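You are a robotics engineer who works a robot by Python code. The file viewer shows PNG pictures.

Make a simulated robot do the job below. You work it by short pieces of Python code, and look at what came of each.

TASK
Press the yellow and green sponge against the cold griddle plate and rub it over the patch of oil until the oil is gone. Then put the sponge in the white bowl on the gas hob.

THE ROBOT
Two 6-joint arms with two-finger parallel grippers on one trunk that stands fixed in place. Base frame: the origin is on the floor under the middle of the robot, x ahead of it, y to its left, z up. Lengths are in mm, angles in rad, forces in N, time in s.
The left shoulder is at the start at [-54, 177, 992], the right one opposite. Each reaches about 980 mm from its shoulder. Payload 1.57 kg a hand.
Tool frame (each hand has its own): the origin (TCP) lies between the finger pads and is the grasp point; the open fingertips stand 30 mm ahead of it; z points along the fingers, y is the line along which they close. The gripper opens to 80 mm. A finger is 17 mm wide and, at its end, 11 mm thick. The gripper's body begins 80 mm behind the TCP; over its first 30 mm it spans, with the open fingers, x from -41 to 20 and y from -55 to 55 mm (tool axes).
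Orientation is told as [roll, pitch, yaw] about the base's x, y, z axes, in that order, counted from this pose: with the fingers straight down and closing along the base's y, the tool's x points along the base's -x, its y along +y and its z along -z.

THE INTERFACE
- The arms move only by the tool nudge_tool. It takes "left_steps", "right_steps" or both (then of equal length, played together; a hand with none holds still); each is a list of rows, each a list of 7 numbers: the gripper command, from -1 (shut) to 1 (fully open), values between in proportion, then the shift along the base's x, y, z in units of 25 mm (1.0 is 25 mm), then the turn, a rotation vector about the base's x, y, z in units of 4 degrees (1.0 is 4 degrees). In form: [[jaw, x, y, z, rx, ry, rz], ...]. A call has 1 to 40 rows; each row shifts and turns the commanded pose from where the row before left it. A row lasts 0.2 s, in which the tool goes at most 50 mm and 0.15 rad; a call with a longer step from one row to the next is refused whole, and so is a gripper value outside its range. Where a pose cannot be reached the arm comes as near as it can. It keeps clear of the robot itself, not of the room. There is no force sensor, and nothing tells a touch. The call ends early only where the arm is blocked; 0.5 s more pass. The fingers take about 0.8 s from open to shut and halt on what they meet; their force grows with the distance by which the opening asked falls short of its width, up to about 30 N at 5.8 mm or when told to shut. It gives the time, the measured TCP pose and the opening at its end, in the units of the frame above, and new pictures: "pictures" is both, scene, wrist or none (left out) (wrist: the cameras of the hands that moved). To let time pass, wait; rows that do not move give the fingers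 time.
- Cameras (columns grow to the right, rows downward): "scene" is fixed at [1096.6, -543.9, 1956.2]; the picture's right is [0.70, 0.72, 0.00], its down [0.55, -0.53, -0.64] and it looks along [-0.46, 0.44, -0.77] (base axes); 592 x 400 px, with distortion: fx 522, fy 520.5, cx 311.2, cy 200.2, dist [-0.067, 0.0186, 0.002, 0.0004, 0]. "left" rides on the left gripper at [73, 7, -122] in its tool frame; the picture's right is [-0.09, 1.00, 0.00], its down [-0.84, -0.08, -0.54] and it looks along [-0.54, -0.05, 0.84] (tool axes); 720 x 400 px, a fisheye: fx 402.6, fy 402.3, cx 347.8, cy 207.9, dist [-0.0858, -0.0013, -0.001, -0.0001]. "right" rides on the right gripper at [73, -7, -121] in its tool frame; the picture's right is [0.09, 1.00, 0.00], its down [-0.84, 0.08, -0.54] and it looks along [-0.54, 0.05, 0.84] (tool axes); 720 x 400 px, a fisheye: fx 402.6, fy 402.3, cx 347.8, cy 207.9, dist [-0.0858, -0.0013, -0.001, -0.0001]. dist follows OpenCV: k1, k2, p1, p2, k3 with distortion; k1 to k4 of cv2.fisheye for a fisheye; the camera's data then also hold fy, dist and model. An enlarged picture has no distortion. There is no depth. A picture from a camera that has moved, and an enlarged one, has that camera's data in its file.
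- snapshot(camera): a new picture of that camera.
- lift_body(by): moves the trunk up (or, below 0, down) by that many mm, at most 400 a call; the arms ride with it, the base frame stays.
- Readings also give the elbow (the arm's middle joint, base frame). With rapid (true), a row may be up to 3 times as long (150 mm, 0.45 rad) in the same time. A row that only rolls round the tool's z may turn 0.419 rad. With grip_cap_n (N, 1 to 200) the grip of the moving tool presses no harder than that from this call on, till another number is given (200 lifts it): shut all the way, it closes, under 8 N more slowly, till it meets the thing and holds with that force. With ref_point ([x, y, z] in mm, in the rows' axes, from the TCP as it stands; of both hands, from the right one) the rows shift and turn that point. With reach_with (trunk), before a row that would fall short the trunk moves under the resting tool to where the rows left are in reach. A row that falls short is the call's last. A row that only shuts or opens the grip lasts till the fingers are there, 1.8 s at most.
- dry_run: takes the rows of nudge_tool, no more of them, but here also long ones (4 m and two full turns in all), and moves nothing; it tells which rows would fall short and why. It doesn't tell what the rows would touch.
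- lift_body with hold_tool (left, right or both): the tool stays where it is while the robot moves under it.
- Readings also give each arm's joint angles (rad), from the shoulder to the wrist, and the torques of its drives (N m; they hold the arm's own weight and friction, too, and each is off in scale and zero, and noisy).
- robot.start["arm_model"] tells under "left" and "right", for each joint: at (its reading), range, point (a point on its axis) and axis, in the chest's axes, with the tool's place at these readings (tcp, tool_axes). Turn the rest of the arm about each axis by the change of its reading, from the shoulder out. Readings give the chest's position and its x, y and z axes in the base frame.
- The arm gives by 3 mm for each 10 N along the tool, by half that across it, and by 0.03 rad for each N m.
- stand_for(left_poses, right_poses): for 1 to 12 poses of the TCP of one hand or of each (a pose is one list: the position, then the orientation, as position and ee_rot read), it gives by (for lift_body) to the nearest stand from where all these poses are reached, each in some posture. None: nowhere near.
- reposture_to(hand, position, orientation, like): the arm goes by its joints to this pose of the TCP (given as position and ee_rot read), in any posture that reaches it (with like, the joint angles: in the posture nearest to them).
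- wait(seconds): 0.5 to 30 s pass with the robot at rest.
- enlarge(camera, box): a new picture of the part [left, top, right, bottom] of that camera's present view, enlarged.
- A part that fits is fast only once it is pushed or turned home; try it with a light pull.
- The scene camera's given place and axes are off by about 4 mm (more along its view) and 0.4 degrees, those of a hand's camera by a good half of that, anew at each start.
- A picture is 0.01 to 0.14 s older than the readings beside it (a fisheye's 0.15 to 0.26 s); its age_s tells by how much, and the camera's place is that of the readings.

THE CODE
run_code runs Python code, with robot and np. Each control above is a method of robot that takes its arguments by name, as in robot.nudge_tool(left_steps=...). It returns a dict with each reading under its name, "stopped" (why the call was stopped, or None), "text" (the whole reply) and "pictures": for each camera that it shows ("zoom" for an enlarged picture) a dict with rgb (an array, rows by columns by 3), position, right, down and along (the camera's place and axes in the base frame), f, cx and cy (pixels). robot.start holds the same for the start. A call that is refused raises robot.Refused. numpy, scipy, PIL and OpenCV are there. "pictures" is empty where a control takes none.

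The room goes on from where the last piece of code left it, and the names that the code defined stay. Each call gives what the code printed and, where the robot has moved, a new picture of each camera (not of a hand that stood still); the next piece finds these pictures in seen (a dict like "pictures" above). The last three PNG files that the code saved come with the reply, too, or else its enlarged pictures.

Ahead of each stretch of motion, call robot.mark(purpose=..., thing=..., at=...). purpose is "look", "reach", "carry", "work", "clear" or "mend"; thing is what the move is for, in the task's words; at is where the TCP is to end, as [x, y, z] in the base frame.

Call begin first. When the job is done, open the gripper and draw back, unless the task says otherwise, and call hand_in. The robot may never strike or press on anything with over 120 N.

Request:
begin()

```text
The code runs in /workdir/runs/start0.
t: 0.0
left_position: [386.1, 252.2, 1230.4]
left_ee_rot: [0.001, 0.0, 0.0]
left_finger_gap: 79.9
left_joint angles: [0.201, 0.035, 0.0, 0.997, 0.028, 1.431, -0.202]
left_joint torques: [-1.06, -13.07, -1.09, -10.04, -0.15, 0.04, 0.15]
left_elbow: [4.7, 178.9, 1329.3]
right_position: [463.8, -122.0, 1215.7]
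right_ee_rot: [0.001, -0.001, 0.0]
right_finger_gap: 79.8
right_joint angles: [-0.12, 0.278, 0.0, 0.956, -0.017, 1.429, 0.122]
right_joint torques: [-1.31, -14.86, 0.21, -9.78, 0.13, 0.0, 0.11]
right_elbow: [87.3, -165.9, 1305.6]
trunk travel left (down, up): [-275.0, 53.0]
chest position: [-83.8, -0.4, 995.9]
chest axes: [[0.9899, 0.0002, -0.1418], [-0.0002, 1.0, 0.0], [0.1418, 0.0, 0.9899]]
at 0 s; pictures: scene, right, left
```

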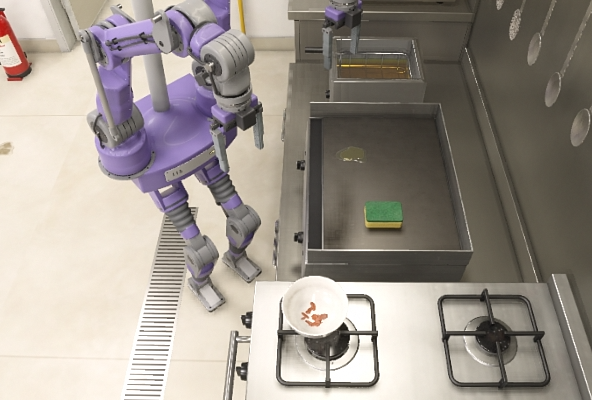

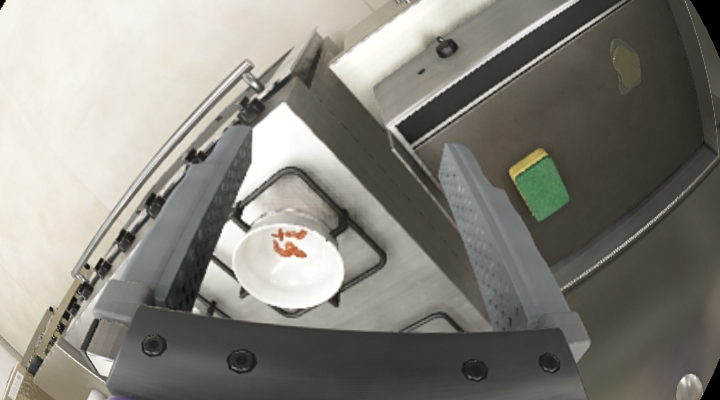

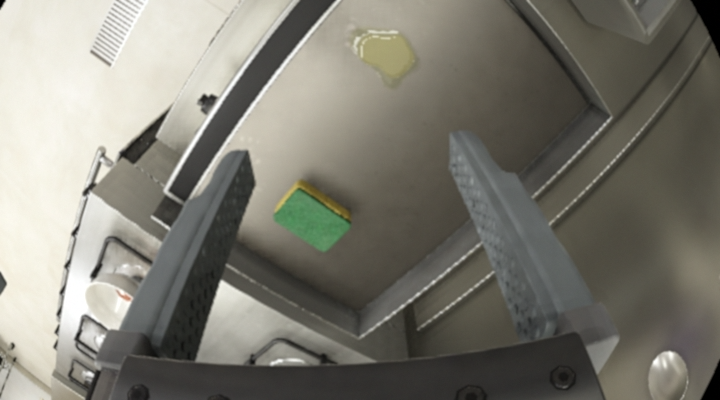

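```python
s=robot.start
print(s.keys())
for k,v in s['pictures'].items():
    print(k,{a:(b if a!='rgb' else b.shape) for a,b in v.items()})
print(s['arm_model'])
from PIL import Image
r=robot.enlarge(camera='scene',box=[290,90,490,290])
print({a:(b if a!='rgb' else b.shape) for a,b in r['pictures']['zoom'].items()})
Z1=r['pictures']['zoom']
r=robot.enlarge(camera='scene',box=[345,180,425,250]);Z2=r['pictures']['zoom']
r=robot.enlarge(camera='scene',box=[260,260,390,390]);Z3=r['pictures']['zoom']
```

```text
dict_keys(['stopped', 'text', 't', 'left_position', 'left_ee_rot', 'left_finger_gap', 'left_joint angles', 'left_joint torques', 'left_elbow', 'right_position', 'right_ee_rot', 'right_finger_gap', 'right_joint angles', 'right_joint torques', 'right_elbow', 'trunk travel left (down, up)', 'chest position', 'chest axes', 'pictures', 'arm_model'])
scene {'position': array([1096.6, -543.9, 1956.2]), 'right': array([0.6954, 0.7187, 0.    ]), 'down': array([ 0.5526, -0.5347, -0.6393]), 'along': array([-0.4595,  0.4446, -0.7689]), 'f': 522.0, 'cx': 311.2, 'cy': 200.2, 'fy': 520.5, 'dist': array([-0.067 ,  0.0186,  0.002 ,  0.0004,  0.    ]), 'model': 'radial', 'age_s': 0.036, 'rgb': (400, 592, 3)}
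right {'position': array([ 389.5, -129.8, 1336.2]), 'right': array([-0.0932,  0.9956, -0.0015]), 'down': array([0.8358, 0.079 , 0.5433]), 'along': array([ 0.5409,  0.0494, -0.8395]), 'f': 402.6, 'cx': 347.8, 'cy': 207.9, 'fy': 402.3, 'dist': array([-0.0858, -0.0013, -0.001 , -0.0001]), 'model': 'fisheye', 'age_s': 0.242, 'rgb': (400, 720, 3)}
left {'position': array([ 313.1,  258. , 1350.5]), 'right': array([ 9.060e-02,  9.959e-01, -8.000e-04]), 'down': array([ 0.8365, -0.0756,  0.5426]), 'along': array([ 0.5403, -0.0499, -0.84  ]), 'f': 402.6, 'cx': 347.8, 'cy': 207.9, 'fy': 402.3, 'dist': array([-0.0858, -0.0013, -0.001 , -0.0001]), 'model': 'fisheye', 'age_s': 0.182, 'rgb': (400, 720, 3)}
{'left': {'at': [0.20106, 0.03508, 0.0, 0.99623, 0.0281, 1.43082, -0.20246], 'range': [[-2.25147, 2.25147], [-0.90757, 1.46608], [0.0, 0.0], [0.48869, 2.9147], [-2.86234, 2.86234], [-2.00713, 2.00713], [-3.00197, 3.00197]], 'point': [[30.0, 176.6, -161.9], [30.0, 176.6, 0.0], [33.5, 177.3, 102.9], [41.8, 179.0, 343.0], [302.4, 232.1, 515.1], [400.4, 252.1, 515.1], [409.6, 252.1, 450.8]], 'axis': [[0.0, 0.0, 1.0], [0.0, 0.0, 0.0], [0.0, 0.0, 0.0], [0.0, 0.0, 0.0], [-0.9799, -0.1998, 0.0], [-0.1997, 0.9795, -0.0281], [-0.1423, -0.0006, 0.9898]], 'slides': [False, False, False, False, False, False, False], 'tcp': [431.7, 252.2, 297.4], 'tool_axes': [[-0.9898, -0.0006, -0.1423], [-0.0007, 1.0, 0.0005], [0.1423, 0.0006, -0.9898]]}, 'right': {'at': [-0.12043, 0.27716, 0.0, 0.95714, -0.01728, 1.42908, 0.12147], 'range': [[-2.25147, 2.25147], [-0.90757, 1.46608], [0.0, 0.0], [0.48869, 2.9147], [-2.86234, 2.86234], [-2.00713, 2.00713], [-3.00197, 3.00197]], 'point': [[30.0, -176.6, -161.9], [30.0, -176.6, 0.0], [58.0, -173.2, 99.0], [123.2, -165.3, 330.1], [380.4, -134.2, 512.5], [479.6, -122.2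, 512.5], [488.9, -122.2, 448.2]], 'axis': [[0.0, 0.0, -1.0], [0.0, 0.0, 0.0], [0.0, 0.0, 0.0], [0.0, 0.0, 0.0], [0.9928, 0.1201, 0.0], [-0.1201, 0.9926, -0.0172], [0.1423, 0.0001, -0.9898]], 'slides': [False, False, False, False, False, False, False], 'tcp': [510.9, -122.1, 294.8], 'tool_axes': [[-0.9898, -0.0001, -0.1423], [-0.0001, 1.0, 0.0], [0.1423, 0.0001, -0.9898]]}}
{'position': array([1096.6, -543.9, 1956.2]), 'right': array([0.6954, 0.7187, 0.    ]), 'down': array([ 0.5526, -0.5347, -0.6393]), 'along': array([-0.4595,  0.4446, -0.7689]), 'f': 1027.7, 'cx': 138.9, 'cy': 220.4, 'age_s': 0.036, 'rgb': (399, 592, 3)}
at 0 s; pictures: 002_zoom.png, 003_zoom.png, 004_zoom.png
```

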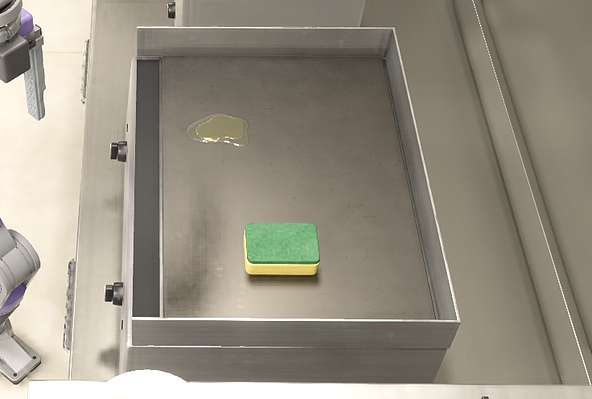

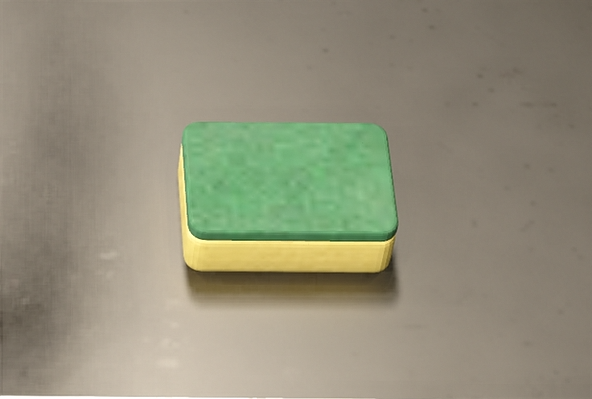

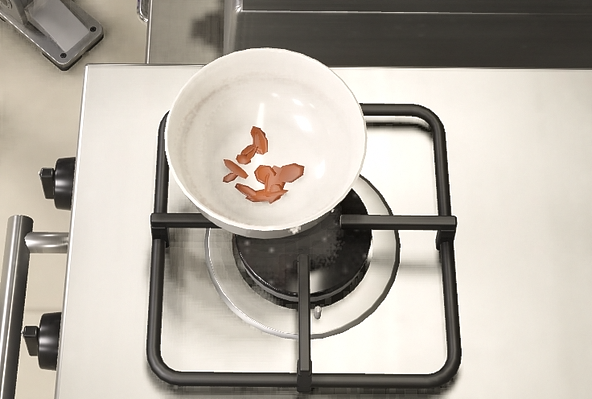

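```python
import cv2
P0=robot.start['pictures']
def ray(c,uv):
    uv=np.array(uv,float).reshape(1,1,2)
    K=np.array([[c['f'],0,c['cx']],[0,c.get('fy',c['f']),c['cy']],[0,0,1]])
    m=c.get('model')
    if m=='fisheye': p=cv2.fisheye.undistortPoints(uv,K,np.array(c['dist'],float))[0,0]
    elif m=='radial': p=cv2.undistortPoints(uv,K,np.array(c['dist'],float))[0,0]
    else: p=np.array([(uv[0,0,0]-c['cx'])/c['f'],(uv[0,0,1]-c['cy'])/c['f']])
    d=p[0]*np.array(c['right'])+p[1]*np.array(c['down'])+np.array(c['along'])
    return np.array(c['position'],float),d/np.linalg.norm(d)
def proj(c,X):
    X=np.array(X,float).reshape(-1,3)-c['position']
    R=np.array([c['right'],c['down'],c['along']]); Y=(X@R.T).reshape(-1,1,3)
    K=np.array([[c['f'],0,c['cx']],[0,c.get('fy',c['f']),c['cy']],[0,0,1]])
    m=c.get('model')
    if m=='fisheye': return cv2.fisheye.projectPoints(Y,np.zeros(3),np.zeros(3),K,np.array(c['dist'],float))[0][:,0]
    return cv2.projectPoints(Y,np.zeros(3),np.zeros(3),K,np.array(c['dist'],float) if m=='radial' else np.zeros(5))[0][:,0]
def tri(*obs):
    A=np.zeros((3,3));b=np.zeros(3);rs=[ray(c,uv) for c,uv in obs]
    for o,d in rs:
        M=np.eye(3)-np.outer(d,d);A+=M;b+=M@o
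    X=np.linalg.solve(A,b)
    return X.round(1),[round(float(np.linalg.norm(np.cross(X-o,d))),1) for o,d in rs]
def onz(c,uv,z):
    o,d=ray(c,uv);return (o+d*(z-o[2])/d[2]).round(1)
r=robot.enlarge(camera='left',box=[260,165,370,265]);ZL=r['pictures']['zoom']
r=robot.enlarge(camera='right',box=[490,135,590,235]);ZR=r['pictures']['zoom']
r=robot.enlarge(camera='right',box=[200,160,390,330]);ZRB=r['pictures']['zoom']
print({a:(b if a!='rgb' else b.shape) for a,b in ZL.items()})
```

```text
{'position': array([ 313.1,  258. , 1350.5]), 'right': array([ 9.060e-02,  9.959e-01, -8.000e-04]), 'down': array([ 0.8365, -0.0756,  0.5426]), 'along': array([ 0.5403, -0.0499, -0.84  ]), 'f': 2570.2, 'cx': 576.3, 'cy': 312.8, 'age_s': 0.182, 'rgb': (720, 720, 3)}
at 0 s; pictures: 005_zoom.png, 006_zoom.png, 007_zoom.png
```

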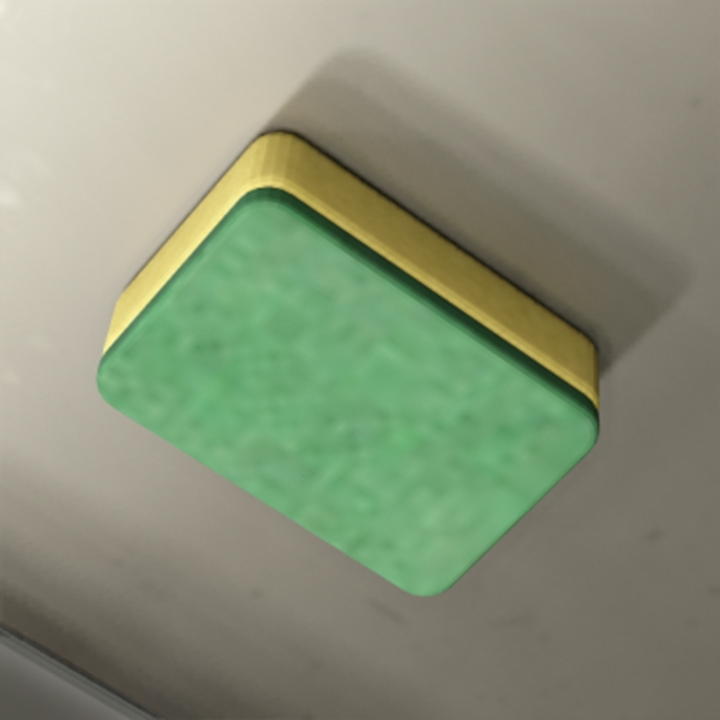

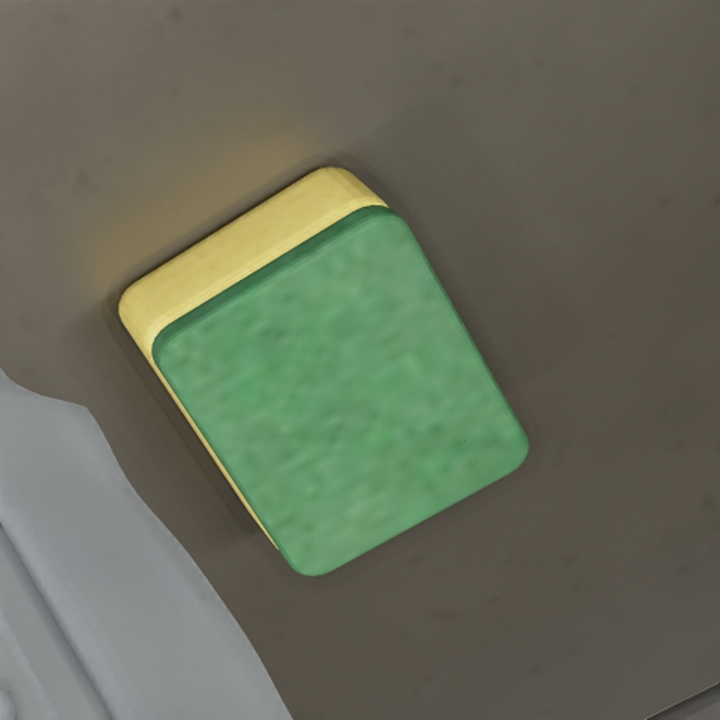

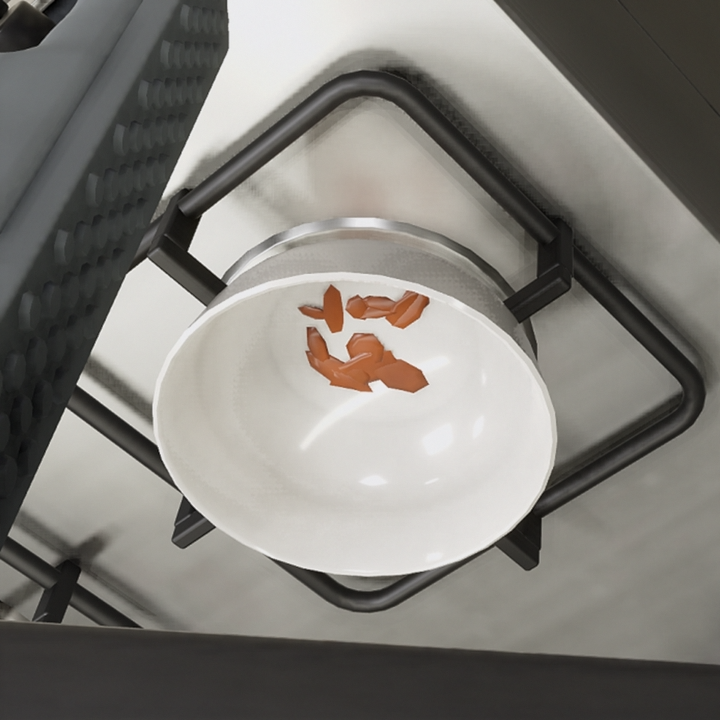

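```python
cs={'A':[(181,121),(263,187),(395,210)],'B':[(386,123),(608,425),(535,460)],'C':[(399,236),(430,608),(303,585)],'D':[(187,234),(88,383),(150,353)]}
for k,(a,b,c) in cs.items():
    print(k,tri((Z2,a),(ZL,b),(ZR,c)),tri((ZL,b),(ZR,c)))
r=robot.enlarge(camera='scene',box=[320,130,385,180]);ZO=r['pictures']['zoom']
r=robot.enlarge(camera='left',box=[335,5,435,105]);ZOL=r['pictures']['zoom']
r=robot.enlarge(camera='right',box=[580,20,670,110]);ZOR=r['pictures']['zoom']
```

```text
A (array([567. , 166.9, 894.9]), [3.3, 4.0, 5.0]) (array([572., 168., 886.]), [2.5, 2.5])
B (array([633.1, 233.1, 894.2]), [3.9, 3.2, 6.0]) (array([638.7, 234.3, 885.5]), [3.0, 3.0])
C (array([679. , 188.1, 893.6]), [2.8, 4.6, 5.9]) (array([684.6, 188.9, 886.2]), [4.2, 4.2])
D (array([612. , 121.7, 893.2]), [2.6, 4.4, 4.4]) (array([616.9, 122.1, 885.9]), [3.1, 3.1])
at 0 s; pictures: 008_zoom.png, 009_zoom.png, 010_zoom.png
```

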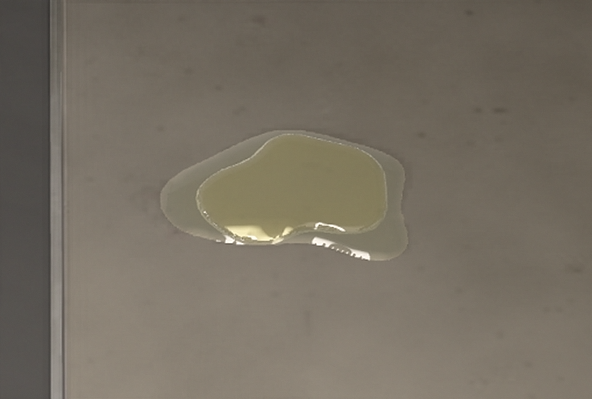

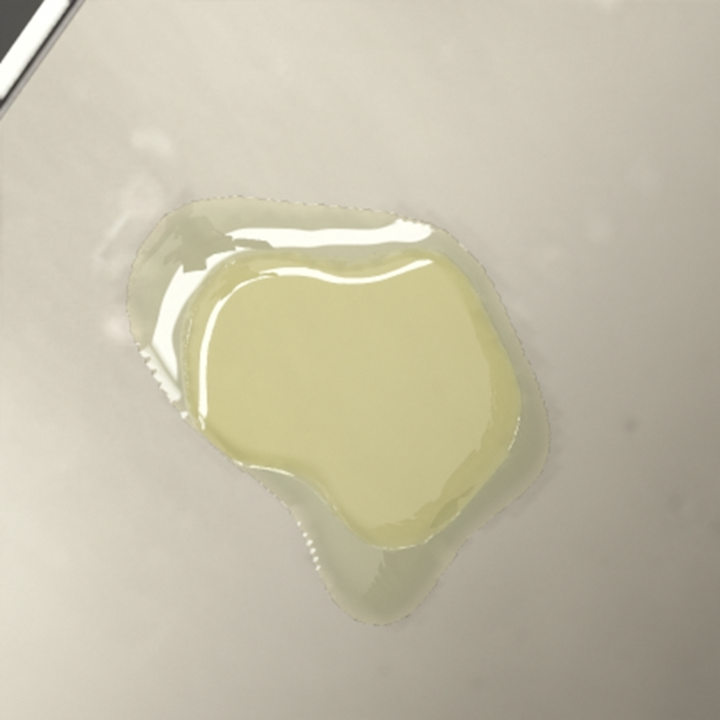

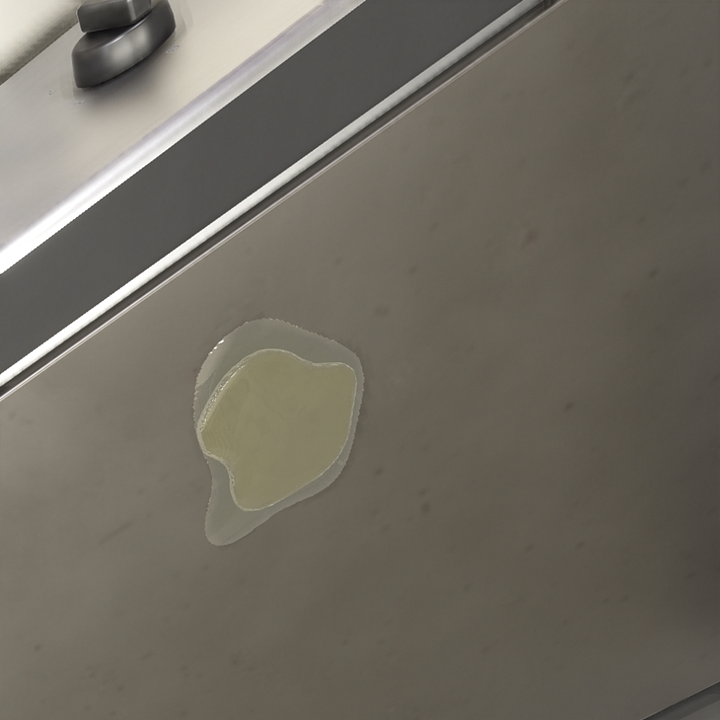

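```python
print('oil tip',tri((ZO,(401,257)),(ZOL,(385,625)),(ZOR,(217,545))),tri((ZOL,(385,625)),(ZOR,(217,545))))
print('oil in tip',tri((ZO,(374,229)),(ZOL,(395,548)),(ZOR,(247,510))))
for z in (855,862):
    print(z)
    print([onz(ZOL,p,z)[:2].tolist() for p in [(128,300),(165,212),(230,196),(420,218),(500,290),(550,440),(385,625),(290,505),(185,415)]])
    print([onz(ZO,p,z)[:2].tolist() for p in [(161,203),(200,162),(280,130),(395,160),(407,240),(380,261),(220,242)]])
# sponge bottom
print('bottom D',tri((Z2,(188,272)),(ZR,(112,308))))
print('bottom A',tri((ZL,(275,125)),(ZR,(338,159))))
# griddle corners: scene
S=P0['scene'];L=P0['left'];R=P0['right']
print('far-near rim corner',tri((Z1,(460,323)),(L,(361,337))))
print('far-far rim corner',tri((Z1,(394,28)),(L,(611,118)),(R,(718,155))))
print('front-near rim corner',tri((Z1,(132,319)),(L,(166,193)),(R,(390,129))))
# bowl rim
rimS=[(165,130),(185,80),(262,47),(340,75),(366,140),(345,205),(270,238),(195,207)]
rimR=[(153,420),(185,335),(260,285),(340,272),(450,297),(530,360),(557,440),(520,520),(440,568),(370,576),(270,558),(190,505)]
from scipy.optimize import least_squares
def res(p):
    out=[]
    for c,pts in((Z3,rimS),(ZRB,rimR)):
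        for uv in pts:
            o,d=ray(c,uv);X=o+d*(p[2]-o[2])/d[2];out.append(np.hypot(X[0]-p[0],X[1]-p[1])-p[3])
    return out
f=least_squares(res,[650,-150,950,70]);print(f.x,np.round(f.fun,1))
print('scrap',tri((Z3,(304,170)),(ZRB,(428,384))),tri((Z3,(253,127)),(ZRB,(428,298))))
```

```text
oil tip (array([453.9, 299.3, 862. ]), [4.2, 3.9, 5.8]) (array([457.4, 302.6, 851. ]), [2.5, 2.5])
oil in tip (array([438.1, 301.9, 863.4]), [4.0, 3.4, 5.3])
855
[[388.7, 252.7], [373.3, 261.4], [371.6, 274.5], [378.9, 311.8], [393.6, 327.7], [423.5, 338.1], [458.8, 302.7], [431.7, 283.4], [411.7, 262.6]]
[[364.3, 264.9], [359.5, 290.9], [368.7, 325.1], [409.8, 344.5], [441.1, 316.6], [441.4, 301.4], [393.6, 266.1]]
862
[[387.6, 252.8], [372.4, 261.4], [370.7, 274.2], [378.0, 311.1], [392.5, 326.7], [421.9, 336.9], [456.8, 302.1], [430.0, 283.0], [410.3, 262.5]]
[[369.0, 259.7], [364.1, 285.6], [373.3, 319.6], [414.2, 338.9], [445.3, 311.1], [445.6, 296.1], [398.1, 260.9]]
bottom D (array([612.2, 120.7, 866. ]), [2.9, 2.9])
bottom A (array([572.2, 167.3, 857. ]), [3.4, 3.4])
far-near rim corner (array([862.2, 229.8, 911.5]), [1.0, 1.0])
far-far rim corner (array([475.7, 609.1, 912.5]), [7.2, 3.4, 8.8])
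front-near rim corner (array([566.4, -47.8, 875.8]), [9.0, 7.3, 13.8])
[ 721.60636335 -171.50708188  973.76425901   70.48078606] [-1.6  2.2  3.4  4.   0.2  3.   2.7 -1.7  0.1 -0.6 -0.2 -0.3 -1.2 -1.7
 -2.1 -2.9 -1.6 -1.9 -0.3  0.6]
scrap (array([ 739.5, -150.1,  922.4]), [1.5, 1.5]) (array([ 692.4, -153.1,  929.2]), [0.4, 0.4])
at 0 s; pictures: none, as the robot has not moved
```

```python
y=np.pi/4
poses=[[625,177,900,0,0,y],[410,295,896,0,0,y],[722,-171,975,0,0,y],[722,-171,1060,0,0,y]]
for h in ('left','right'):
    for i,ps in enumerate([poses,poses[:1],poses[1:2],poses[2:3]]):
        try:
            r=robot.stand_for(**{h+'_poses':ps});print(h,i,r['text'])
        except Exception as e: print(h,i,e)
def longrow(p0,p1,rv=(0,0,0),jaw=1):
    return [jaw,*((np.array(p1)-np.array(p0))/25),*(np.degrees(rv)/4)]
for h in ('left','right'):
    p=robot.start[h+'_position']
    rows=[longrow(p,[625,177,1000],(0,0,y)),longrow([625,177,1000],[625,177,900]),longrow([625,177,900],[410,295,900]),longrow([410,295,900],[722,-171,1060]),longrow([722,-171,1060],[722,-171,975])]
    r=robot.dry_run(**{h+'_steps':[list(map(float,x)) for x in rows]});print(h,r['text'])
```

```text
left 0 by: None
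left 1 by: 0.0
left 2 by: 0.0
left 3 by: None
right 0 by: None
right 1 by: None
right 2 by: 0.0
right 3 by: None
left left hand would fall short: row 4, 5 (row 4: the arm is stretched; short by 183.0 mm and 0.0 rad; no clear posture reaches the last pose from here; with reach_with the robot looks for a place from which the rows are in reach)
right right hand would fall short: row 1, 2, 3, 4, 5 (row 1: the arm is stretched; short by 120.0 mm and 0.244 rad; no clear posture reaches the last pose from here; it does with the tool turned by [0.0, -0.524, 0.0] rad about the base axes; with reach_with the robot looks for a place from which the rows are in reach)
at 0 s; pictures: scene
```

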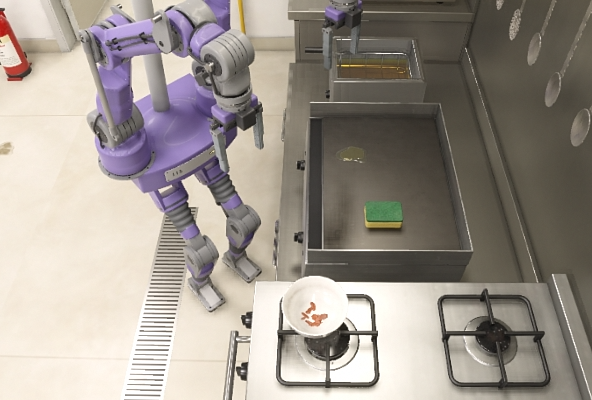

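```python
from scipy.spatial.transform import Rotation as Rot, Slerp
R0=np.diag([-1.,1,-1])
def ori(yaw,tilt): return Rot.from_euler('xyz',[0,-np.radians(tilt),np.radians(yaw)])
def mkrows(p0,r0,wps):
    rows=[];p=np.array(p0,float);r=r0
    for jaw,q,rq in wps:
        q=np.array(q,float)
        rows.append([float(jaw),*map(float,(q-p)/25),*map(float,np.degrees((rq*r.inv()).as_rotvec())/4)]);p=q;r=rq
    return rows
pR=np.array(robot.start['right_position']);rR=Rot.from_euler('xyz',robot.start['right_ee_rot'])
u=np.array([1,1,0])/2**.5;v=np.array([1,-1,0])/2**.5;k=np.array([0,0,1.])
for t in (20,25,30,35):
    a=np.sin(np.radians(t))*u-np.cos(np.radians(t))*k
    g=np.array([625,177,880])-20*a
    o=np.array([410,295,880])-20*a
    b=np.array([722,-171,955])-20*np.array([np.sin(np.radians(t)),0,-np.cos(np.radians(t))])
    w=[(1,g-130*a,ori(45,t)),(1,g,ori(45,t)),(1,g+30*k,ori(45,t)),(1,o+30*k,ori(45,t)),(1,o,ori(45,t)),(1,o+60*u,ori(45,t)),(1,o-40*u,ori(45,t)),(1,o-60*v,ori(45,t)),(1,o+60*v,ori(45,t)),(1,[540,140,1000],ori(30,t)),(1,[640,-40,1040],ori(10,t)),(1,b+70*k,ori(0,t)),(1,b,ori(0,t))]
    r=robot.dry_run(right_steps=mkrows(pR,rR,w));print(t,r['text'])
```

```text
20 every row is in reach
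25 every row is in reach
30 every row is in reach
35 every row is in reach
at 0 s; pictures: scene
```

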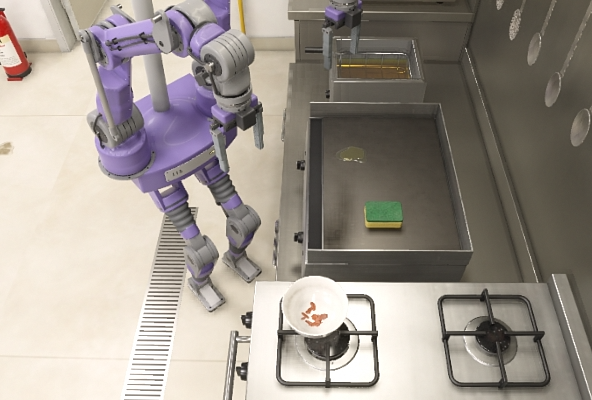

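```python
from scipy.interpolate import CubicSpline
cmd={'p':pR.copy(),'r':rR}
def path(wps,n,jaw,ease=True):
    # smooth path through waypoints [(p,rot)...] from the commanded pose
    ps=np.array([cmd['p']]+[np.array(w[0],float) for w in wps]);rs=Rot.concatenate([cmd['r']]+[w[1] for w in wps])
    d=np.r_[0,np.cumsum(np.maximum(np.linalg.norm(np.diff(ps,axis=0),axis=1),1e-3))];d/=d[-1]
    t=np.arange(1,n+1)/n
    s=(0.35*t+0.65*(3*t**2-2*t**3)) if ease else t
    s=np.clip(s,0,1)
    sp=CubicSpline(d,ps,bc_type='natural');sl=Slerp(d,rs)
    js=jaw if hasattr(jaw,'__len__') else [jaw]*n
    return [(js[i],sp(s[i]),sl(s[i])) for i in range(n)]
def go(w,pictures='both',**kw):
    global last
    rows=mkrows(cmd['p'],cmd['r'],w)
    last=robot.nudge_tool(right_steps=rows,pictures=pictures,**kw) if pictures else robot.nudge_tool(right_steps=rows,**kw)
    cmd['p']=np.array(w[-1][1],float);cmd['r']=w[-1][2]
    e=np.array(last['right_position'])-cmd['p']
    print('stopped',last['stopped'],'t',last['t'],'cmd',cmd['p'].round(1),'meas',last['right_position'],'err',e.round(1),'rot',last['right_ee_rot'],'gap',last['right_finger_gap'])
    print(' tq',last['right_joint torques'],'q',last['right_joint angles'],'elbow',last['right_elbow'],'chest',last['chest position'],'left',last['left_position'])
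    return last
T=28
a=np.sin(np.radians(T))*u-np.cos(np.radians(T))*k
g=np.array([625,177,880])-20*a
pre=g-95*a
w=path([(pre,ori(45,T))],13,1)
print(robot.dry_run(right_steps=mkrows(cmd['p'],cmd['r'],w))['text'])
robot.mark(purpose='reach',thing='yellow and green sponge',at=[float(x) for x in g.round(0)])
r=go(w);P1=r['pictures']
```

```text
every row is in reach
stopped None t 3.1 cmd [586.8 138.8 981.5] meas [587.6, 137.0, 981.1] err [ 0.8 -1.8 -0.4] rot [0.004, -0.486, 0.784] gap 79.8
 tq [-1.84, -20.31, 0.19, -10.81, 0.38, -0.48, 0.07] q [-0.421, 0.532, 0.0, 1.677, 0.141, 0.991, -0.431] elbow [141.9, -103.8, 1266.4] chest [-83.7, -0.4, 995.9] left [386.1, 252.2, 1230.4]
at 3 s; pictures: scene, right
```

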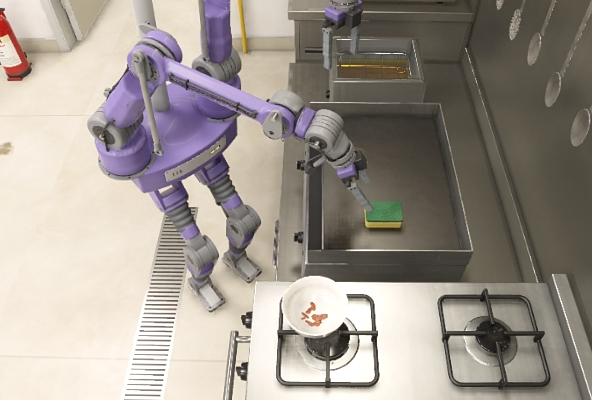

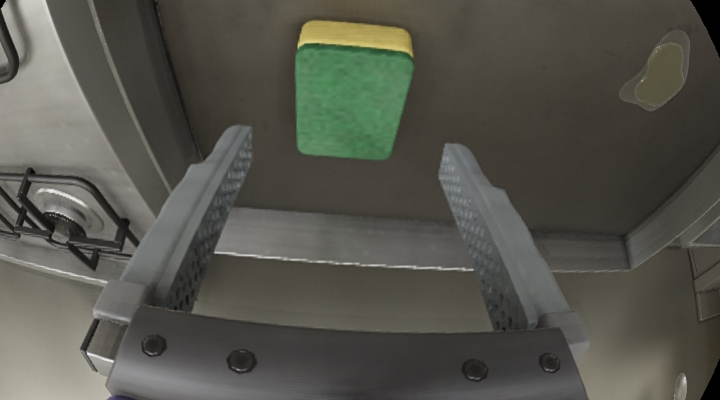

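```python
r=robot.enlarge(camera='right',box=[270,5,440,175]);ZR2=r['pictures']['zoom']
r=robot.enlarge(camera='right',box=[605,20,705,120]);ZOR2=r['pictures']['zoom']
r=robot.enlarge(camera='scene',box=[320,150,420,240]);ZS2=r['pictures']['zoom']
print({a_:(b if a_!='rgb' else b.shape) for a_,b in ZR2.items()})
```

```text
{'position': array([ 506.3,   44.6, 1054.3]), 'right': array([-0.7613,  0.6472, -0.04  ]), 'down': array([0.2909, 0.396 , 0.871 ]), 'along': array([ 0.5795,  0.6515, -0.4897]), 'f': 1436.3, 'cx': 328.8, 'cy': 837.9, 'age_s': 0.229, 'rgb': (720, 720, 3)}
at 3 s; pictures: 030_zoom.png, 031_zoom.png, 032_zoom.png
```

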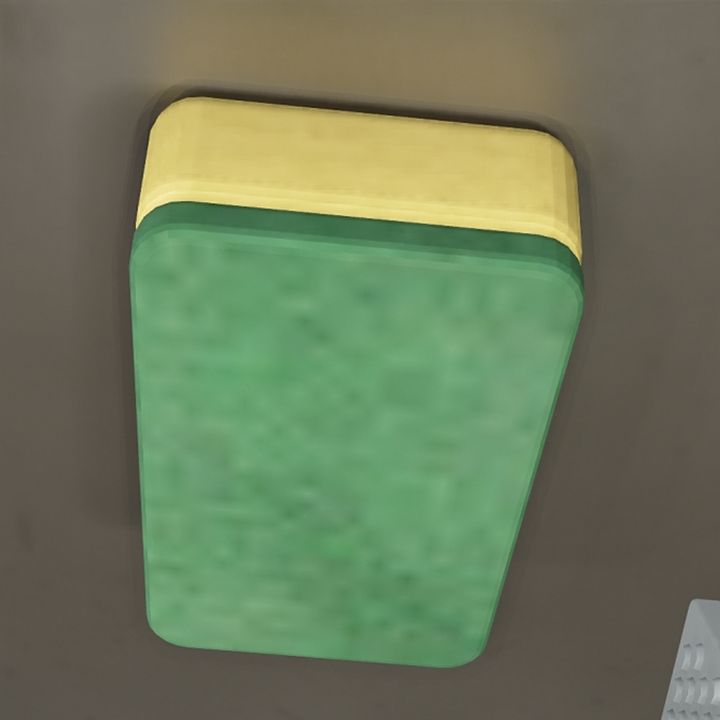

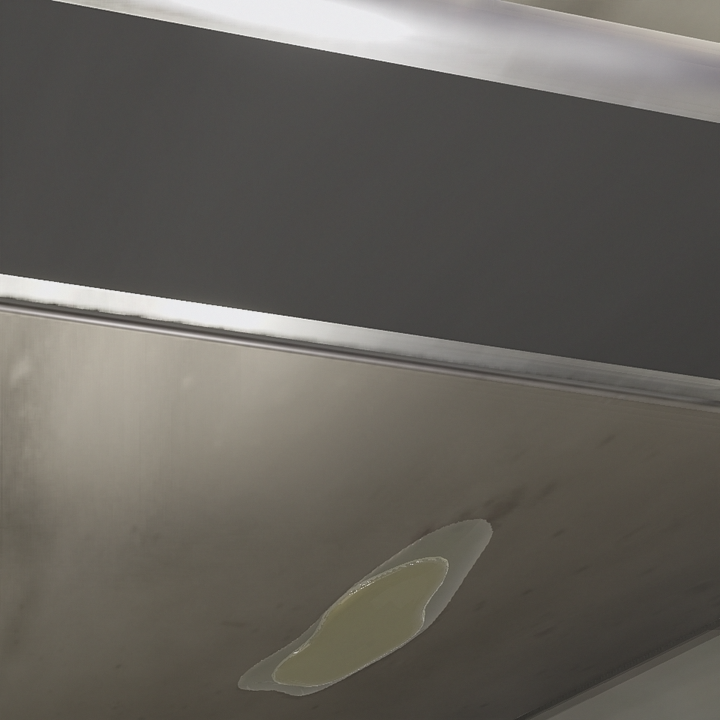

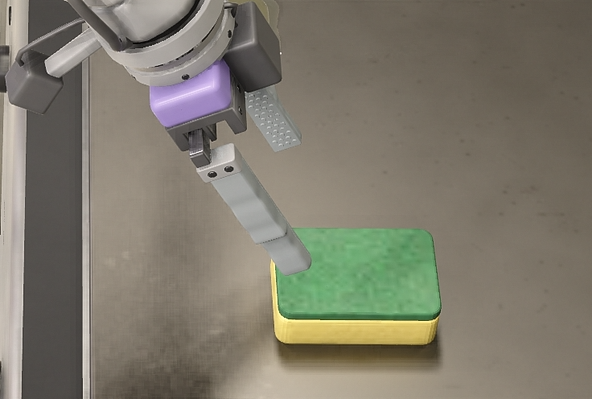

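```python
def masks(c):
    hsv=cv2.cvtColor(c['rgb'],cv2.COLOR_RGB2HSV).astype(int)
    gm=(hsv[...,0]>42)&(hsv[...,0]<85)&(hsv[...,1]>55)
    ym=(hsv[...,0]>18)&(hsv[...,0]<=42)&(hsv[...,1]>105)&(hsv[...,2]>135)
    def big(m):
        m=cv2.morphologyEx(m.astype(np.uint8),cv2.MORPH_OPEN,np.ones((3,3)))
        n,l,st,_=cv2.connectedComponentsWithStats(m);i=1+np.argmax(st[1:,4]);return l==i
    return big(gm),big(cv2.morphologyEx((gm|ym).astype(np.uint8),cv2.MORPH_CLOSE,np.ones((5,5))))
ang=np.arange(0,360,10)*np.pi/180;D=np.c_[np.cos(ang),np.sin(ang)]
views=[('s',Z2),('l',ZL),('r',ZR),('r',ZR2)]
obs=[]
for n_,c in views:
    gm,am=masks(c)
    obs.append([ (np.argwhere(m)[:,::-1]@D.T).max(0)+0.5 for m in (gm,am)])
def rrect(Lx,W,rad):
    out=[]
    for i,(sx,sy) in enumerate([(1,1),(-1,1),(-1,-1),(1,-1)]):
        for t in np.linspace(0,np.pi/2,7)+i*np.pi/2:
            out.append([sx*(Lx/2-rad)+rad*np.cos(t),sy*(W/2-rad)+rad*np.sin(t)])
    return np.array(out)
def model(p):
    x,y,z0,yaw,Lx,W,H,hg,rad=p[:9]
    Rm=np.array([[np.cos(yaw),-np.sin(yaw)],[np.sin(yaw),np.cos(yaw)]])
    def ring(z,ins): q=rrect(Lx-2*ins,W-2*ins,rad-ins)@Rm.T+[x,y];return np.c_[q,np.full(len(q),z)]
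    G=np.vstack([ring(z0+H,1.5),ring(z0+H-1.5,0),ring(z0+H-hg,0)])
    return G,np.vstack([G,ring(z0+2,0),ring(z0,2)])
def adj(c,d):
    c=dict(c);M=np.array([c['right'],c['down'],c['along']]).T
    c['position']=c['position']+M@d[:3];M=M@Rot.from_rotvec(d[3:]).as_matrix()
    c['right'],c['down'],c['along']=M.T;return c
idx={'s':9,'l':15,'r':21}
def res(p):
    G,A=model(p);out=[]
    for (n_,c),ob in zip(views,obs):
        c2=adj(c,p[idx[n_]:idx[n_]+6]);sc=np.linalg.norm(c['position']-[625,177,880])/c['f']
        for M,o in zip((G,A),ob): out+=list(((proj(c2,M)@D.T).max(0)-o)*sc/1.0)
    out+=list(p[9:12]/3)+list(p[12:15]/0.005)+list(p[15:18]/1.7)+list(p[18:21]/0.004)+list(p[21:24]/1.7)+list(p[24:27]/0.004)
    return np.array(out)
f=least_squares(res,np.r_[625,177,860,np.pi/4,93,64,30,7,8,np.zeros(18)],x_scale=np.r_[1,1,1,.01,1,1,1,1,1,[1,1,1,.002,.002,.002]*3],loss='soft_l1')
print(f.x[:9].round(2),np.degrees(f.x[3]),f.x[9:].round(4),np.std(f.fun))
print(np.sqrt(np.diag(np.linalg.inv(f.jac.T@f.jac)))[:9].round(2))
FX=f.x
ims=[]
for (n_,c) in views:
    im=c['rgb'].copy();c2=adj(c,FX[idx[n_]:idx[n_]+6])
    for M,col in zip(model(FX),((255,0,0),(0,0,255))):
        cv2.polylines(im,[cv2.convexHull(proj(c2,M).astype(np.float32)).round().astype(np.int32)],True,col,1)
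    ims.append(cv2.resize(im,(int(im.shape[1]*480/im.shape[0]),480)))
Image.fromarray(np.hstack(ims)).save('fit.png')
cS=lambda c:adj(c,FX[9:15]);cL=lambda c:adj(c,FX[15:21]);cR=lambda c:adj(c,FX[21:27])
print('oil tip',tri((cS(ZO),(401,257)),(cL(ZOL),(385,625)),(cR(ZOR),(217,545)),(cR(ZOR2),(239,687))))
```

```text
[6.2599e+02 1.7904e+02 8.5834e+02 7.9000e-01 9.5370e+01 6.4910e+01
 3.2130e+01 6.9900e+00 8.1900e+00] 45.01403944408483 [ 5.0780e-01  8.1320e-01 -6.3020e-01 -4.4000e-03  1.8000e-03  3.8000e-03
 -3.1610e-01 -6.6030e-01  1.1164e+00  5.2000e-03  1.0000e-04 -0.0000e+00
  9.5740e-01  1.5229e+00 -7.7180e-01 -3.5000e-03  2.4000e-03  9.0000e-04] 0.5935059957424429
[1.2  1.54 2.17 0.   0.51 0.4  0.6  0.58 0.63]
oil tip (array([456.1, 302.2, 857.1]), [0.8, 1.0, 1.1, 1.7])
at 3 s; pictures: none, as the robot has not moved
```

View /workdir/runs/start0/fit.png

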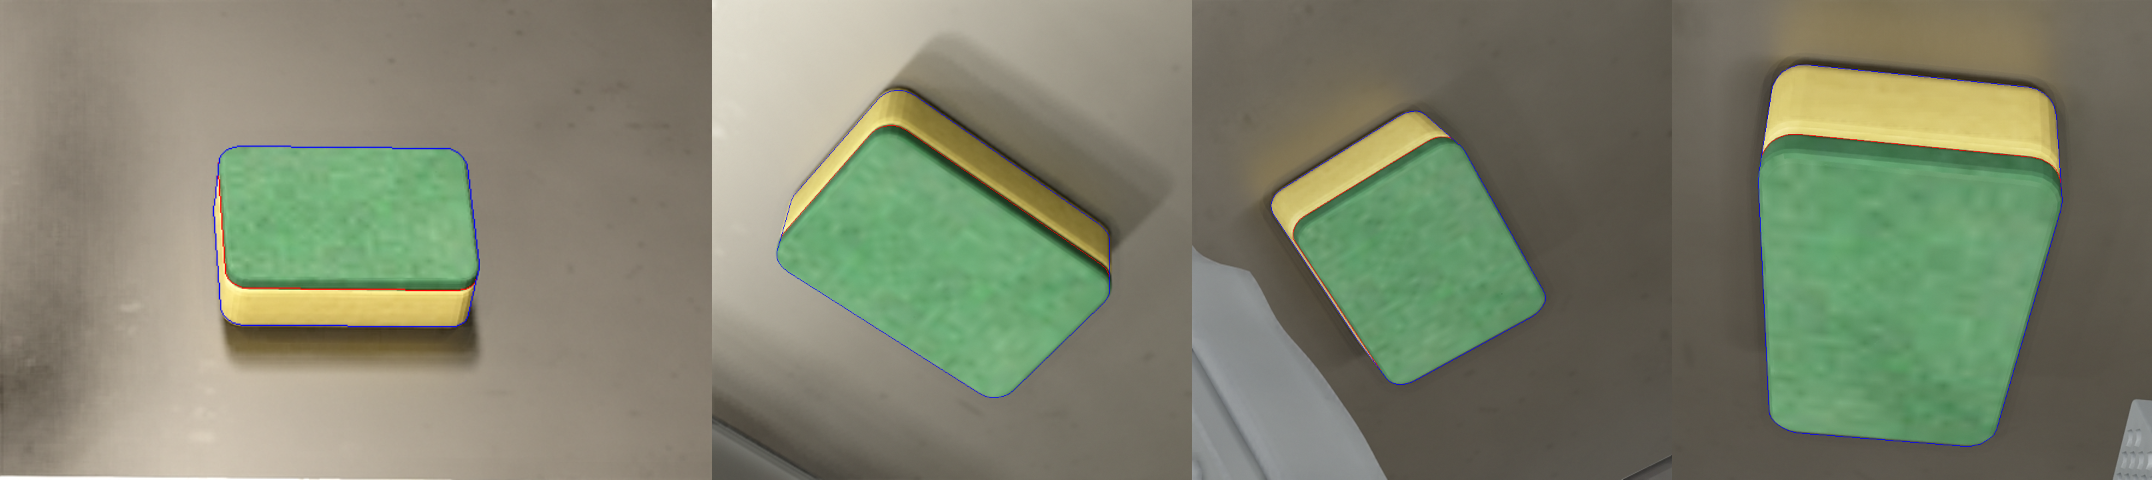

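```python
Rt=Rot.from_euler('xyz',last['right_ee_rot']).as_matrix()@R0;pt=np.array(last['right_position'])
tips=[pt+Rt@np.array([x,y_,30]) for y_ in (-40,40) for x in (-7,7)]
print(proj(cR(P1['right']),tips).round(1),proj(P1['right'],tips).round(1))
g=np.array([626,179,880.])-19*a
w=path([(g,ori(45,T))],7,1)
w+= [(1,g,ori(45,T))]
robot.mark(purpose='reach',thing='yellow and green sponge',at=[float(x) for x in g.round(0)])
w+= [(-1,g,ori(45,T))]
r=go(w);P2=r['pictures']
r=robot.enlarge(camera='scene',box=[330,165,420,245]);ZS3=r['pictures']['zoom']
```

```text
[[253.9 164.1]
 [253.5 134.8]
 [434.9 178.6]
 [440.9 150.3]] [[256.5 168.7]
 [256.2 139.2]
 [438.3 183.4]
 [444.6 155.1]]
stopped None t 6.6 cmd [619.7 172.7 896.8] meas [620.5, 172.0, 897.5] err [ 0.8 -0.7  0.7] rot [0.002, -0.491, 0.782] gap 20.0
 tq [-1.99, -22.13, 0.17, -9.34, 0.16, -0.04, 0.08] q [-0.442, 0.75, 0.0, 1.785, 0.129, 0.986, -0.407] elbow [191.0, -74.7, 1209.5] chest [-84.0, -0.4, 995.8] left [385.8, 252.2, 1230.4]
at 7 s; pictures: scene, right, 034_zoom.png
```

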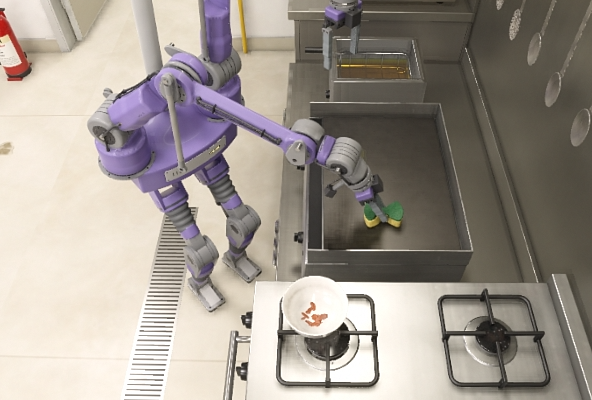

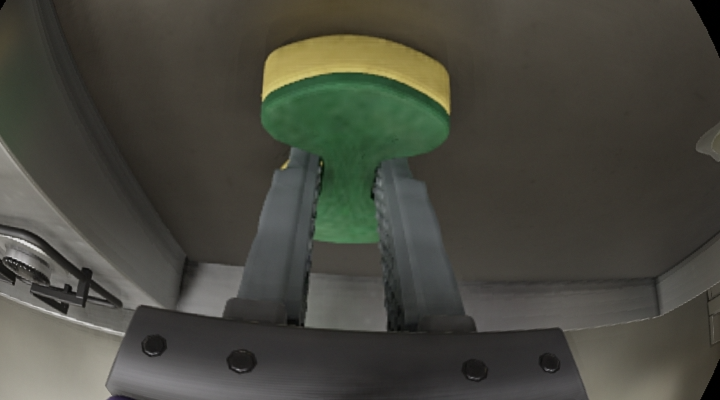

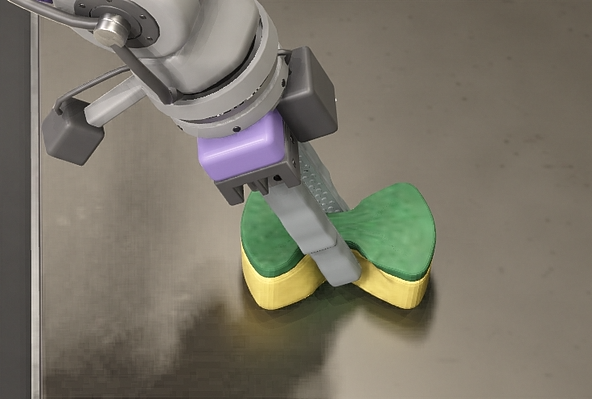

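```python
ZP=858.3
uv_=lambda X:(round(float(np.dot(X,u)),1),round(float(np.dot(X,v)),1))
oil=[onz(cL(ZOL),p,ZP) for p in [(128,300),(165,212),(230,196),(420,218),(500,290),(550,440),(385,625),(290,505),(185,415)]]
print('oil uv',[uv_(x) for x in oil])
print('oil uv scene',[uv_(onz(cS(ZO),p,ZP)) for p in [(161,203),(200,162),(280,130),(395,160),(407,240),(380,261),(220,242)]])
print('front edge',[uv_(onz(cS(ZO),p,ZP)) for p in [(70,50),(70,350),(62,200),(50,200)]],[uv_(onz(cR(ZOR2),p,ZP)) for p in [(0,314),(700,408),(350,335)]])
print('lip',tri((cS(Z1),(160,58)),(cR(P0['right']),(668,2))))
def SP(uu,vv,dz=0): # TCP for sponge centre at (uu,vv), dz relative to the pick-up height
    return uu*u+vv*v+np.array([0,0,880.+dz])-19*a
O=ori(45,T)
w=path([(SP(566,308,16),O),(SP(535,240,28),O),(SP(500,172,18),O),(SP(495,158,8),O)],10,-1)
print(robot.dry_run(right_steps=mkrows(cmd['p'],cmd['r'],w))['text'])
robot.mark(purpose='carry',thing='yellow and green sponge to the patch of oil',at=[float(x) for x in w[-1][1].round(0)])
r=go(w);P3=r['pictures']
r=robot.enlarge(camera='scene',box=[305,125,395,205]);ZS4=r['pictures']['zoom']
r=robot.snapshot(camera='left')
```

```text
oil uv [(451.2, 93.8), (446.6, 76.9), (454.5, 66.6), (485.8, 45.7), (507.1, 44.8), (535.3, 58.4), (535.3, 107.9), (502.8, 102.4), (474.2, 103.0)]
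oil uv scene [(448.4, 84.5), (463.3, 62.9), (493.9, 45.6), (536.3, 61.0), (538.5, 102.4), (528.0, 113.2), (469.7, 104.2)]
front edge [(414.9, 3.1), (414.4, 158.5), (411.7, 83.3), (407.2, 83.4)] [(414.3, 297.9), (412.5, 56.6), (408.6, 188.4)]
lip (array([278.8, 299.6, 924.5]), [7.1, 7.1])
every row is in reach
stopped None t 9.1 cmd [455.4 232.  904.8] meas [455.7, 232.6, 904.5] err [ 0.3  0.6 -0.3] rot [0.0, -0.489, 0.781] gap 24.4
 tq [-3.04, -18.03, 0.13, -10.23, 0.1, -0.55, 0.14] q [-0.679, 0.459, 0.0, 2.028, -0.033, 0.974, -0.117] elbow [103.3, -79.9, 1278.7] chest [-83.7, -0.4, 995.9] left [386.2, 252.2, 1230.4]
at 9 s; pictures: scene, right, 038_zoom.png
```

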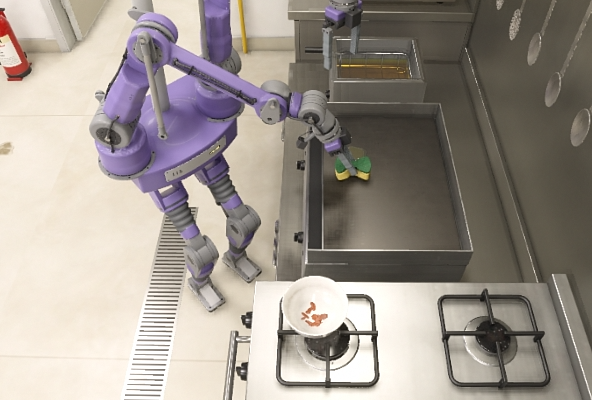

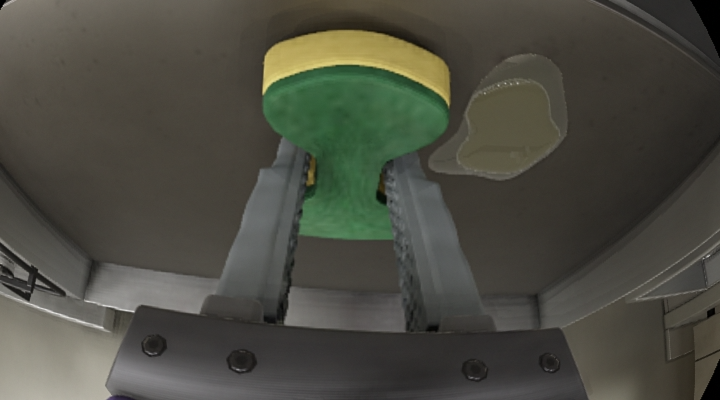

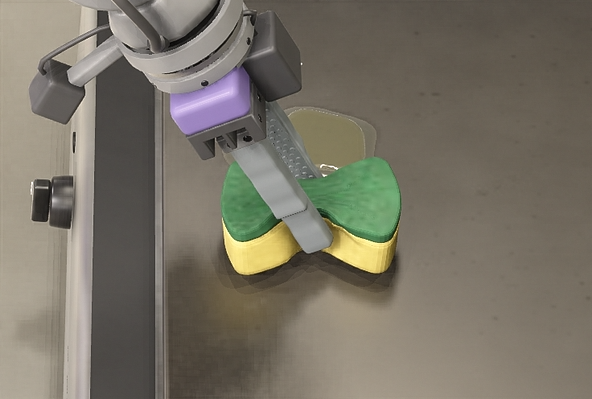

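```python
robot.mark(purpose='work',thing='rub the sponge over the patch of oil',at=[float(x) for x in SP(505,160,-4).round(0)])
w=path([(SP(492,155,-4),O)],3,-1)
def stroke(p0,p1,n,jaw=-1):
    t=np.arange(1,n+1)/n;s=0.3*t+0.7*(3*t**2-2*t**3)
    return [(jaw,p0+(p1-p0)*x,O) for x in s]
w+=stroke(SP(492,155,-4),SP(484,20,-4),9)
w+=stroke(SP(484,20,-4),SP(505,160,-4),9)
r=go(w);P4=r['pictures']
r=robot.enlarge(camera='scene',box=[305,125,395,205]);ZS5=r['pictures']['zoom']
r=robot.enlarge(camera='right',box=[420,20,640,220])
```

```text
stopped None t 13.7 cmd [463.9 237.6 892.8] meas [463.7, 240.1, 895.6] err [-0.2  2.5  2.8] rot [0.005, -0.485, 0.78] gap 19.3
 tq [-0.37, -17.0, 0.24, -8.19, -0.57, -0.06, 0.08] q [-0.677, 0.501, 0.0, 2.035, -0.026, 0.977, -0.124] elbow [117.0, -70.7, 1273.8] chest [-84.2, -0.4, 995.8] left [385.6, 252.1, 1230.6]
at 14 s; pictures: scene, right, 042_zoom.png, 043_zoom.png
```

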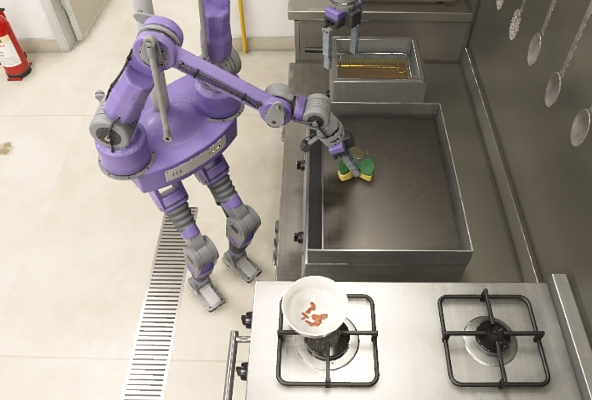

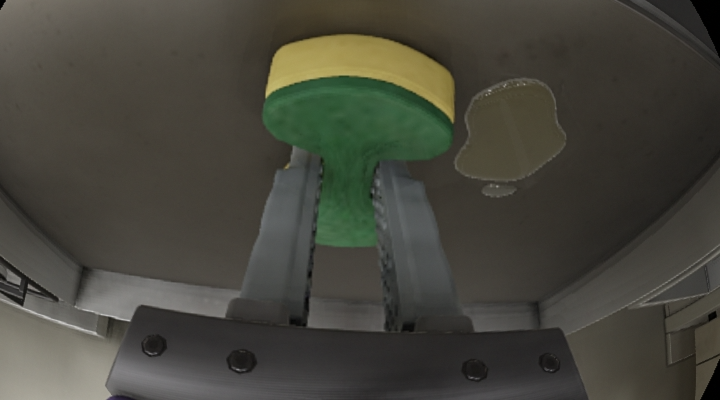

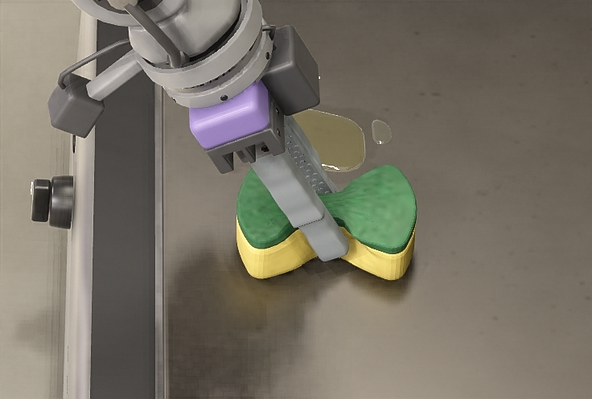

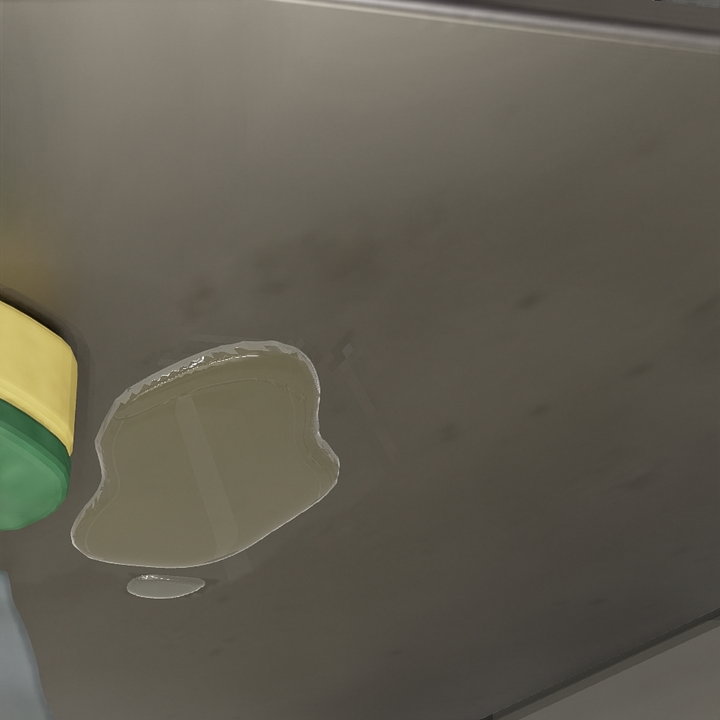

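```python
c=cR(P4['right'])
print([uv_(onz(c,p,ZP)) for p in [(520,78),(470,100),(455,165),(510,180),(566,138),(482,190),(515,190)]])
robot.mark(purpose='work',thing='rub the sponge over the patch of oil',at=[float(x) for x in SP(500,160,-5).round(0)])
pts=[SP(505,160,-4),SP(515,30,-5),SP(515,130,-5),SP(485,30,-5),SP(500,160,-5)]
w=[]
for p0,p1 in zip(pts[:-1],pts[1:]): w+=stroke(p0,p1,8 if np.linalg.norm(p1-p0)>115 else 7)
r=go(w);P5=r['pictures']
r=robot.enlarge(camera='scene',box=[305,125,395,205]);ZS6=r['pictures']['zoom']
r=robot.enlarge(camera='right',box=[420,20,640,220])
```

```text
[(459.8, 95.0), (476.4, 111.0), (520.6, 104.1), (528.0, 70.4), (488.6, 56.1), (540.0, 82.2), (536.8, 63.1)]
stopped None t 20.1 cmd [460.4 234.1 891.8] meas [458.0, 235.6, 895.5] err [-2.4  1.5  3.7] rot [0.003, -0.485, 0.782] gap 19.3
 tq [-0.75, -15.78, 0.18, -8.82, -0.52, -0.14, 0.11] q [-0.675, 0.487, 0.0, 2.046, -0.026, 0.979, -0.126] elbow [111.0, -77.2, 1273.7] chest [-84.3, -0.4, 995.8] left [385.1, 252.8, 1230.2]
at 20 s; pictures: scene, right, 046_zoom.png, 047_zoom.png
```

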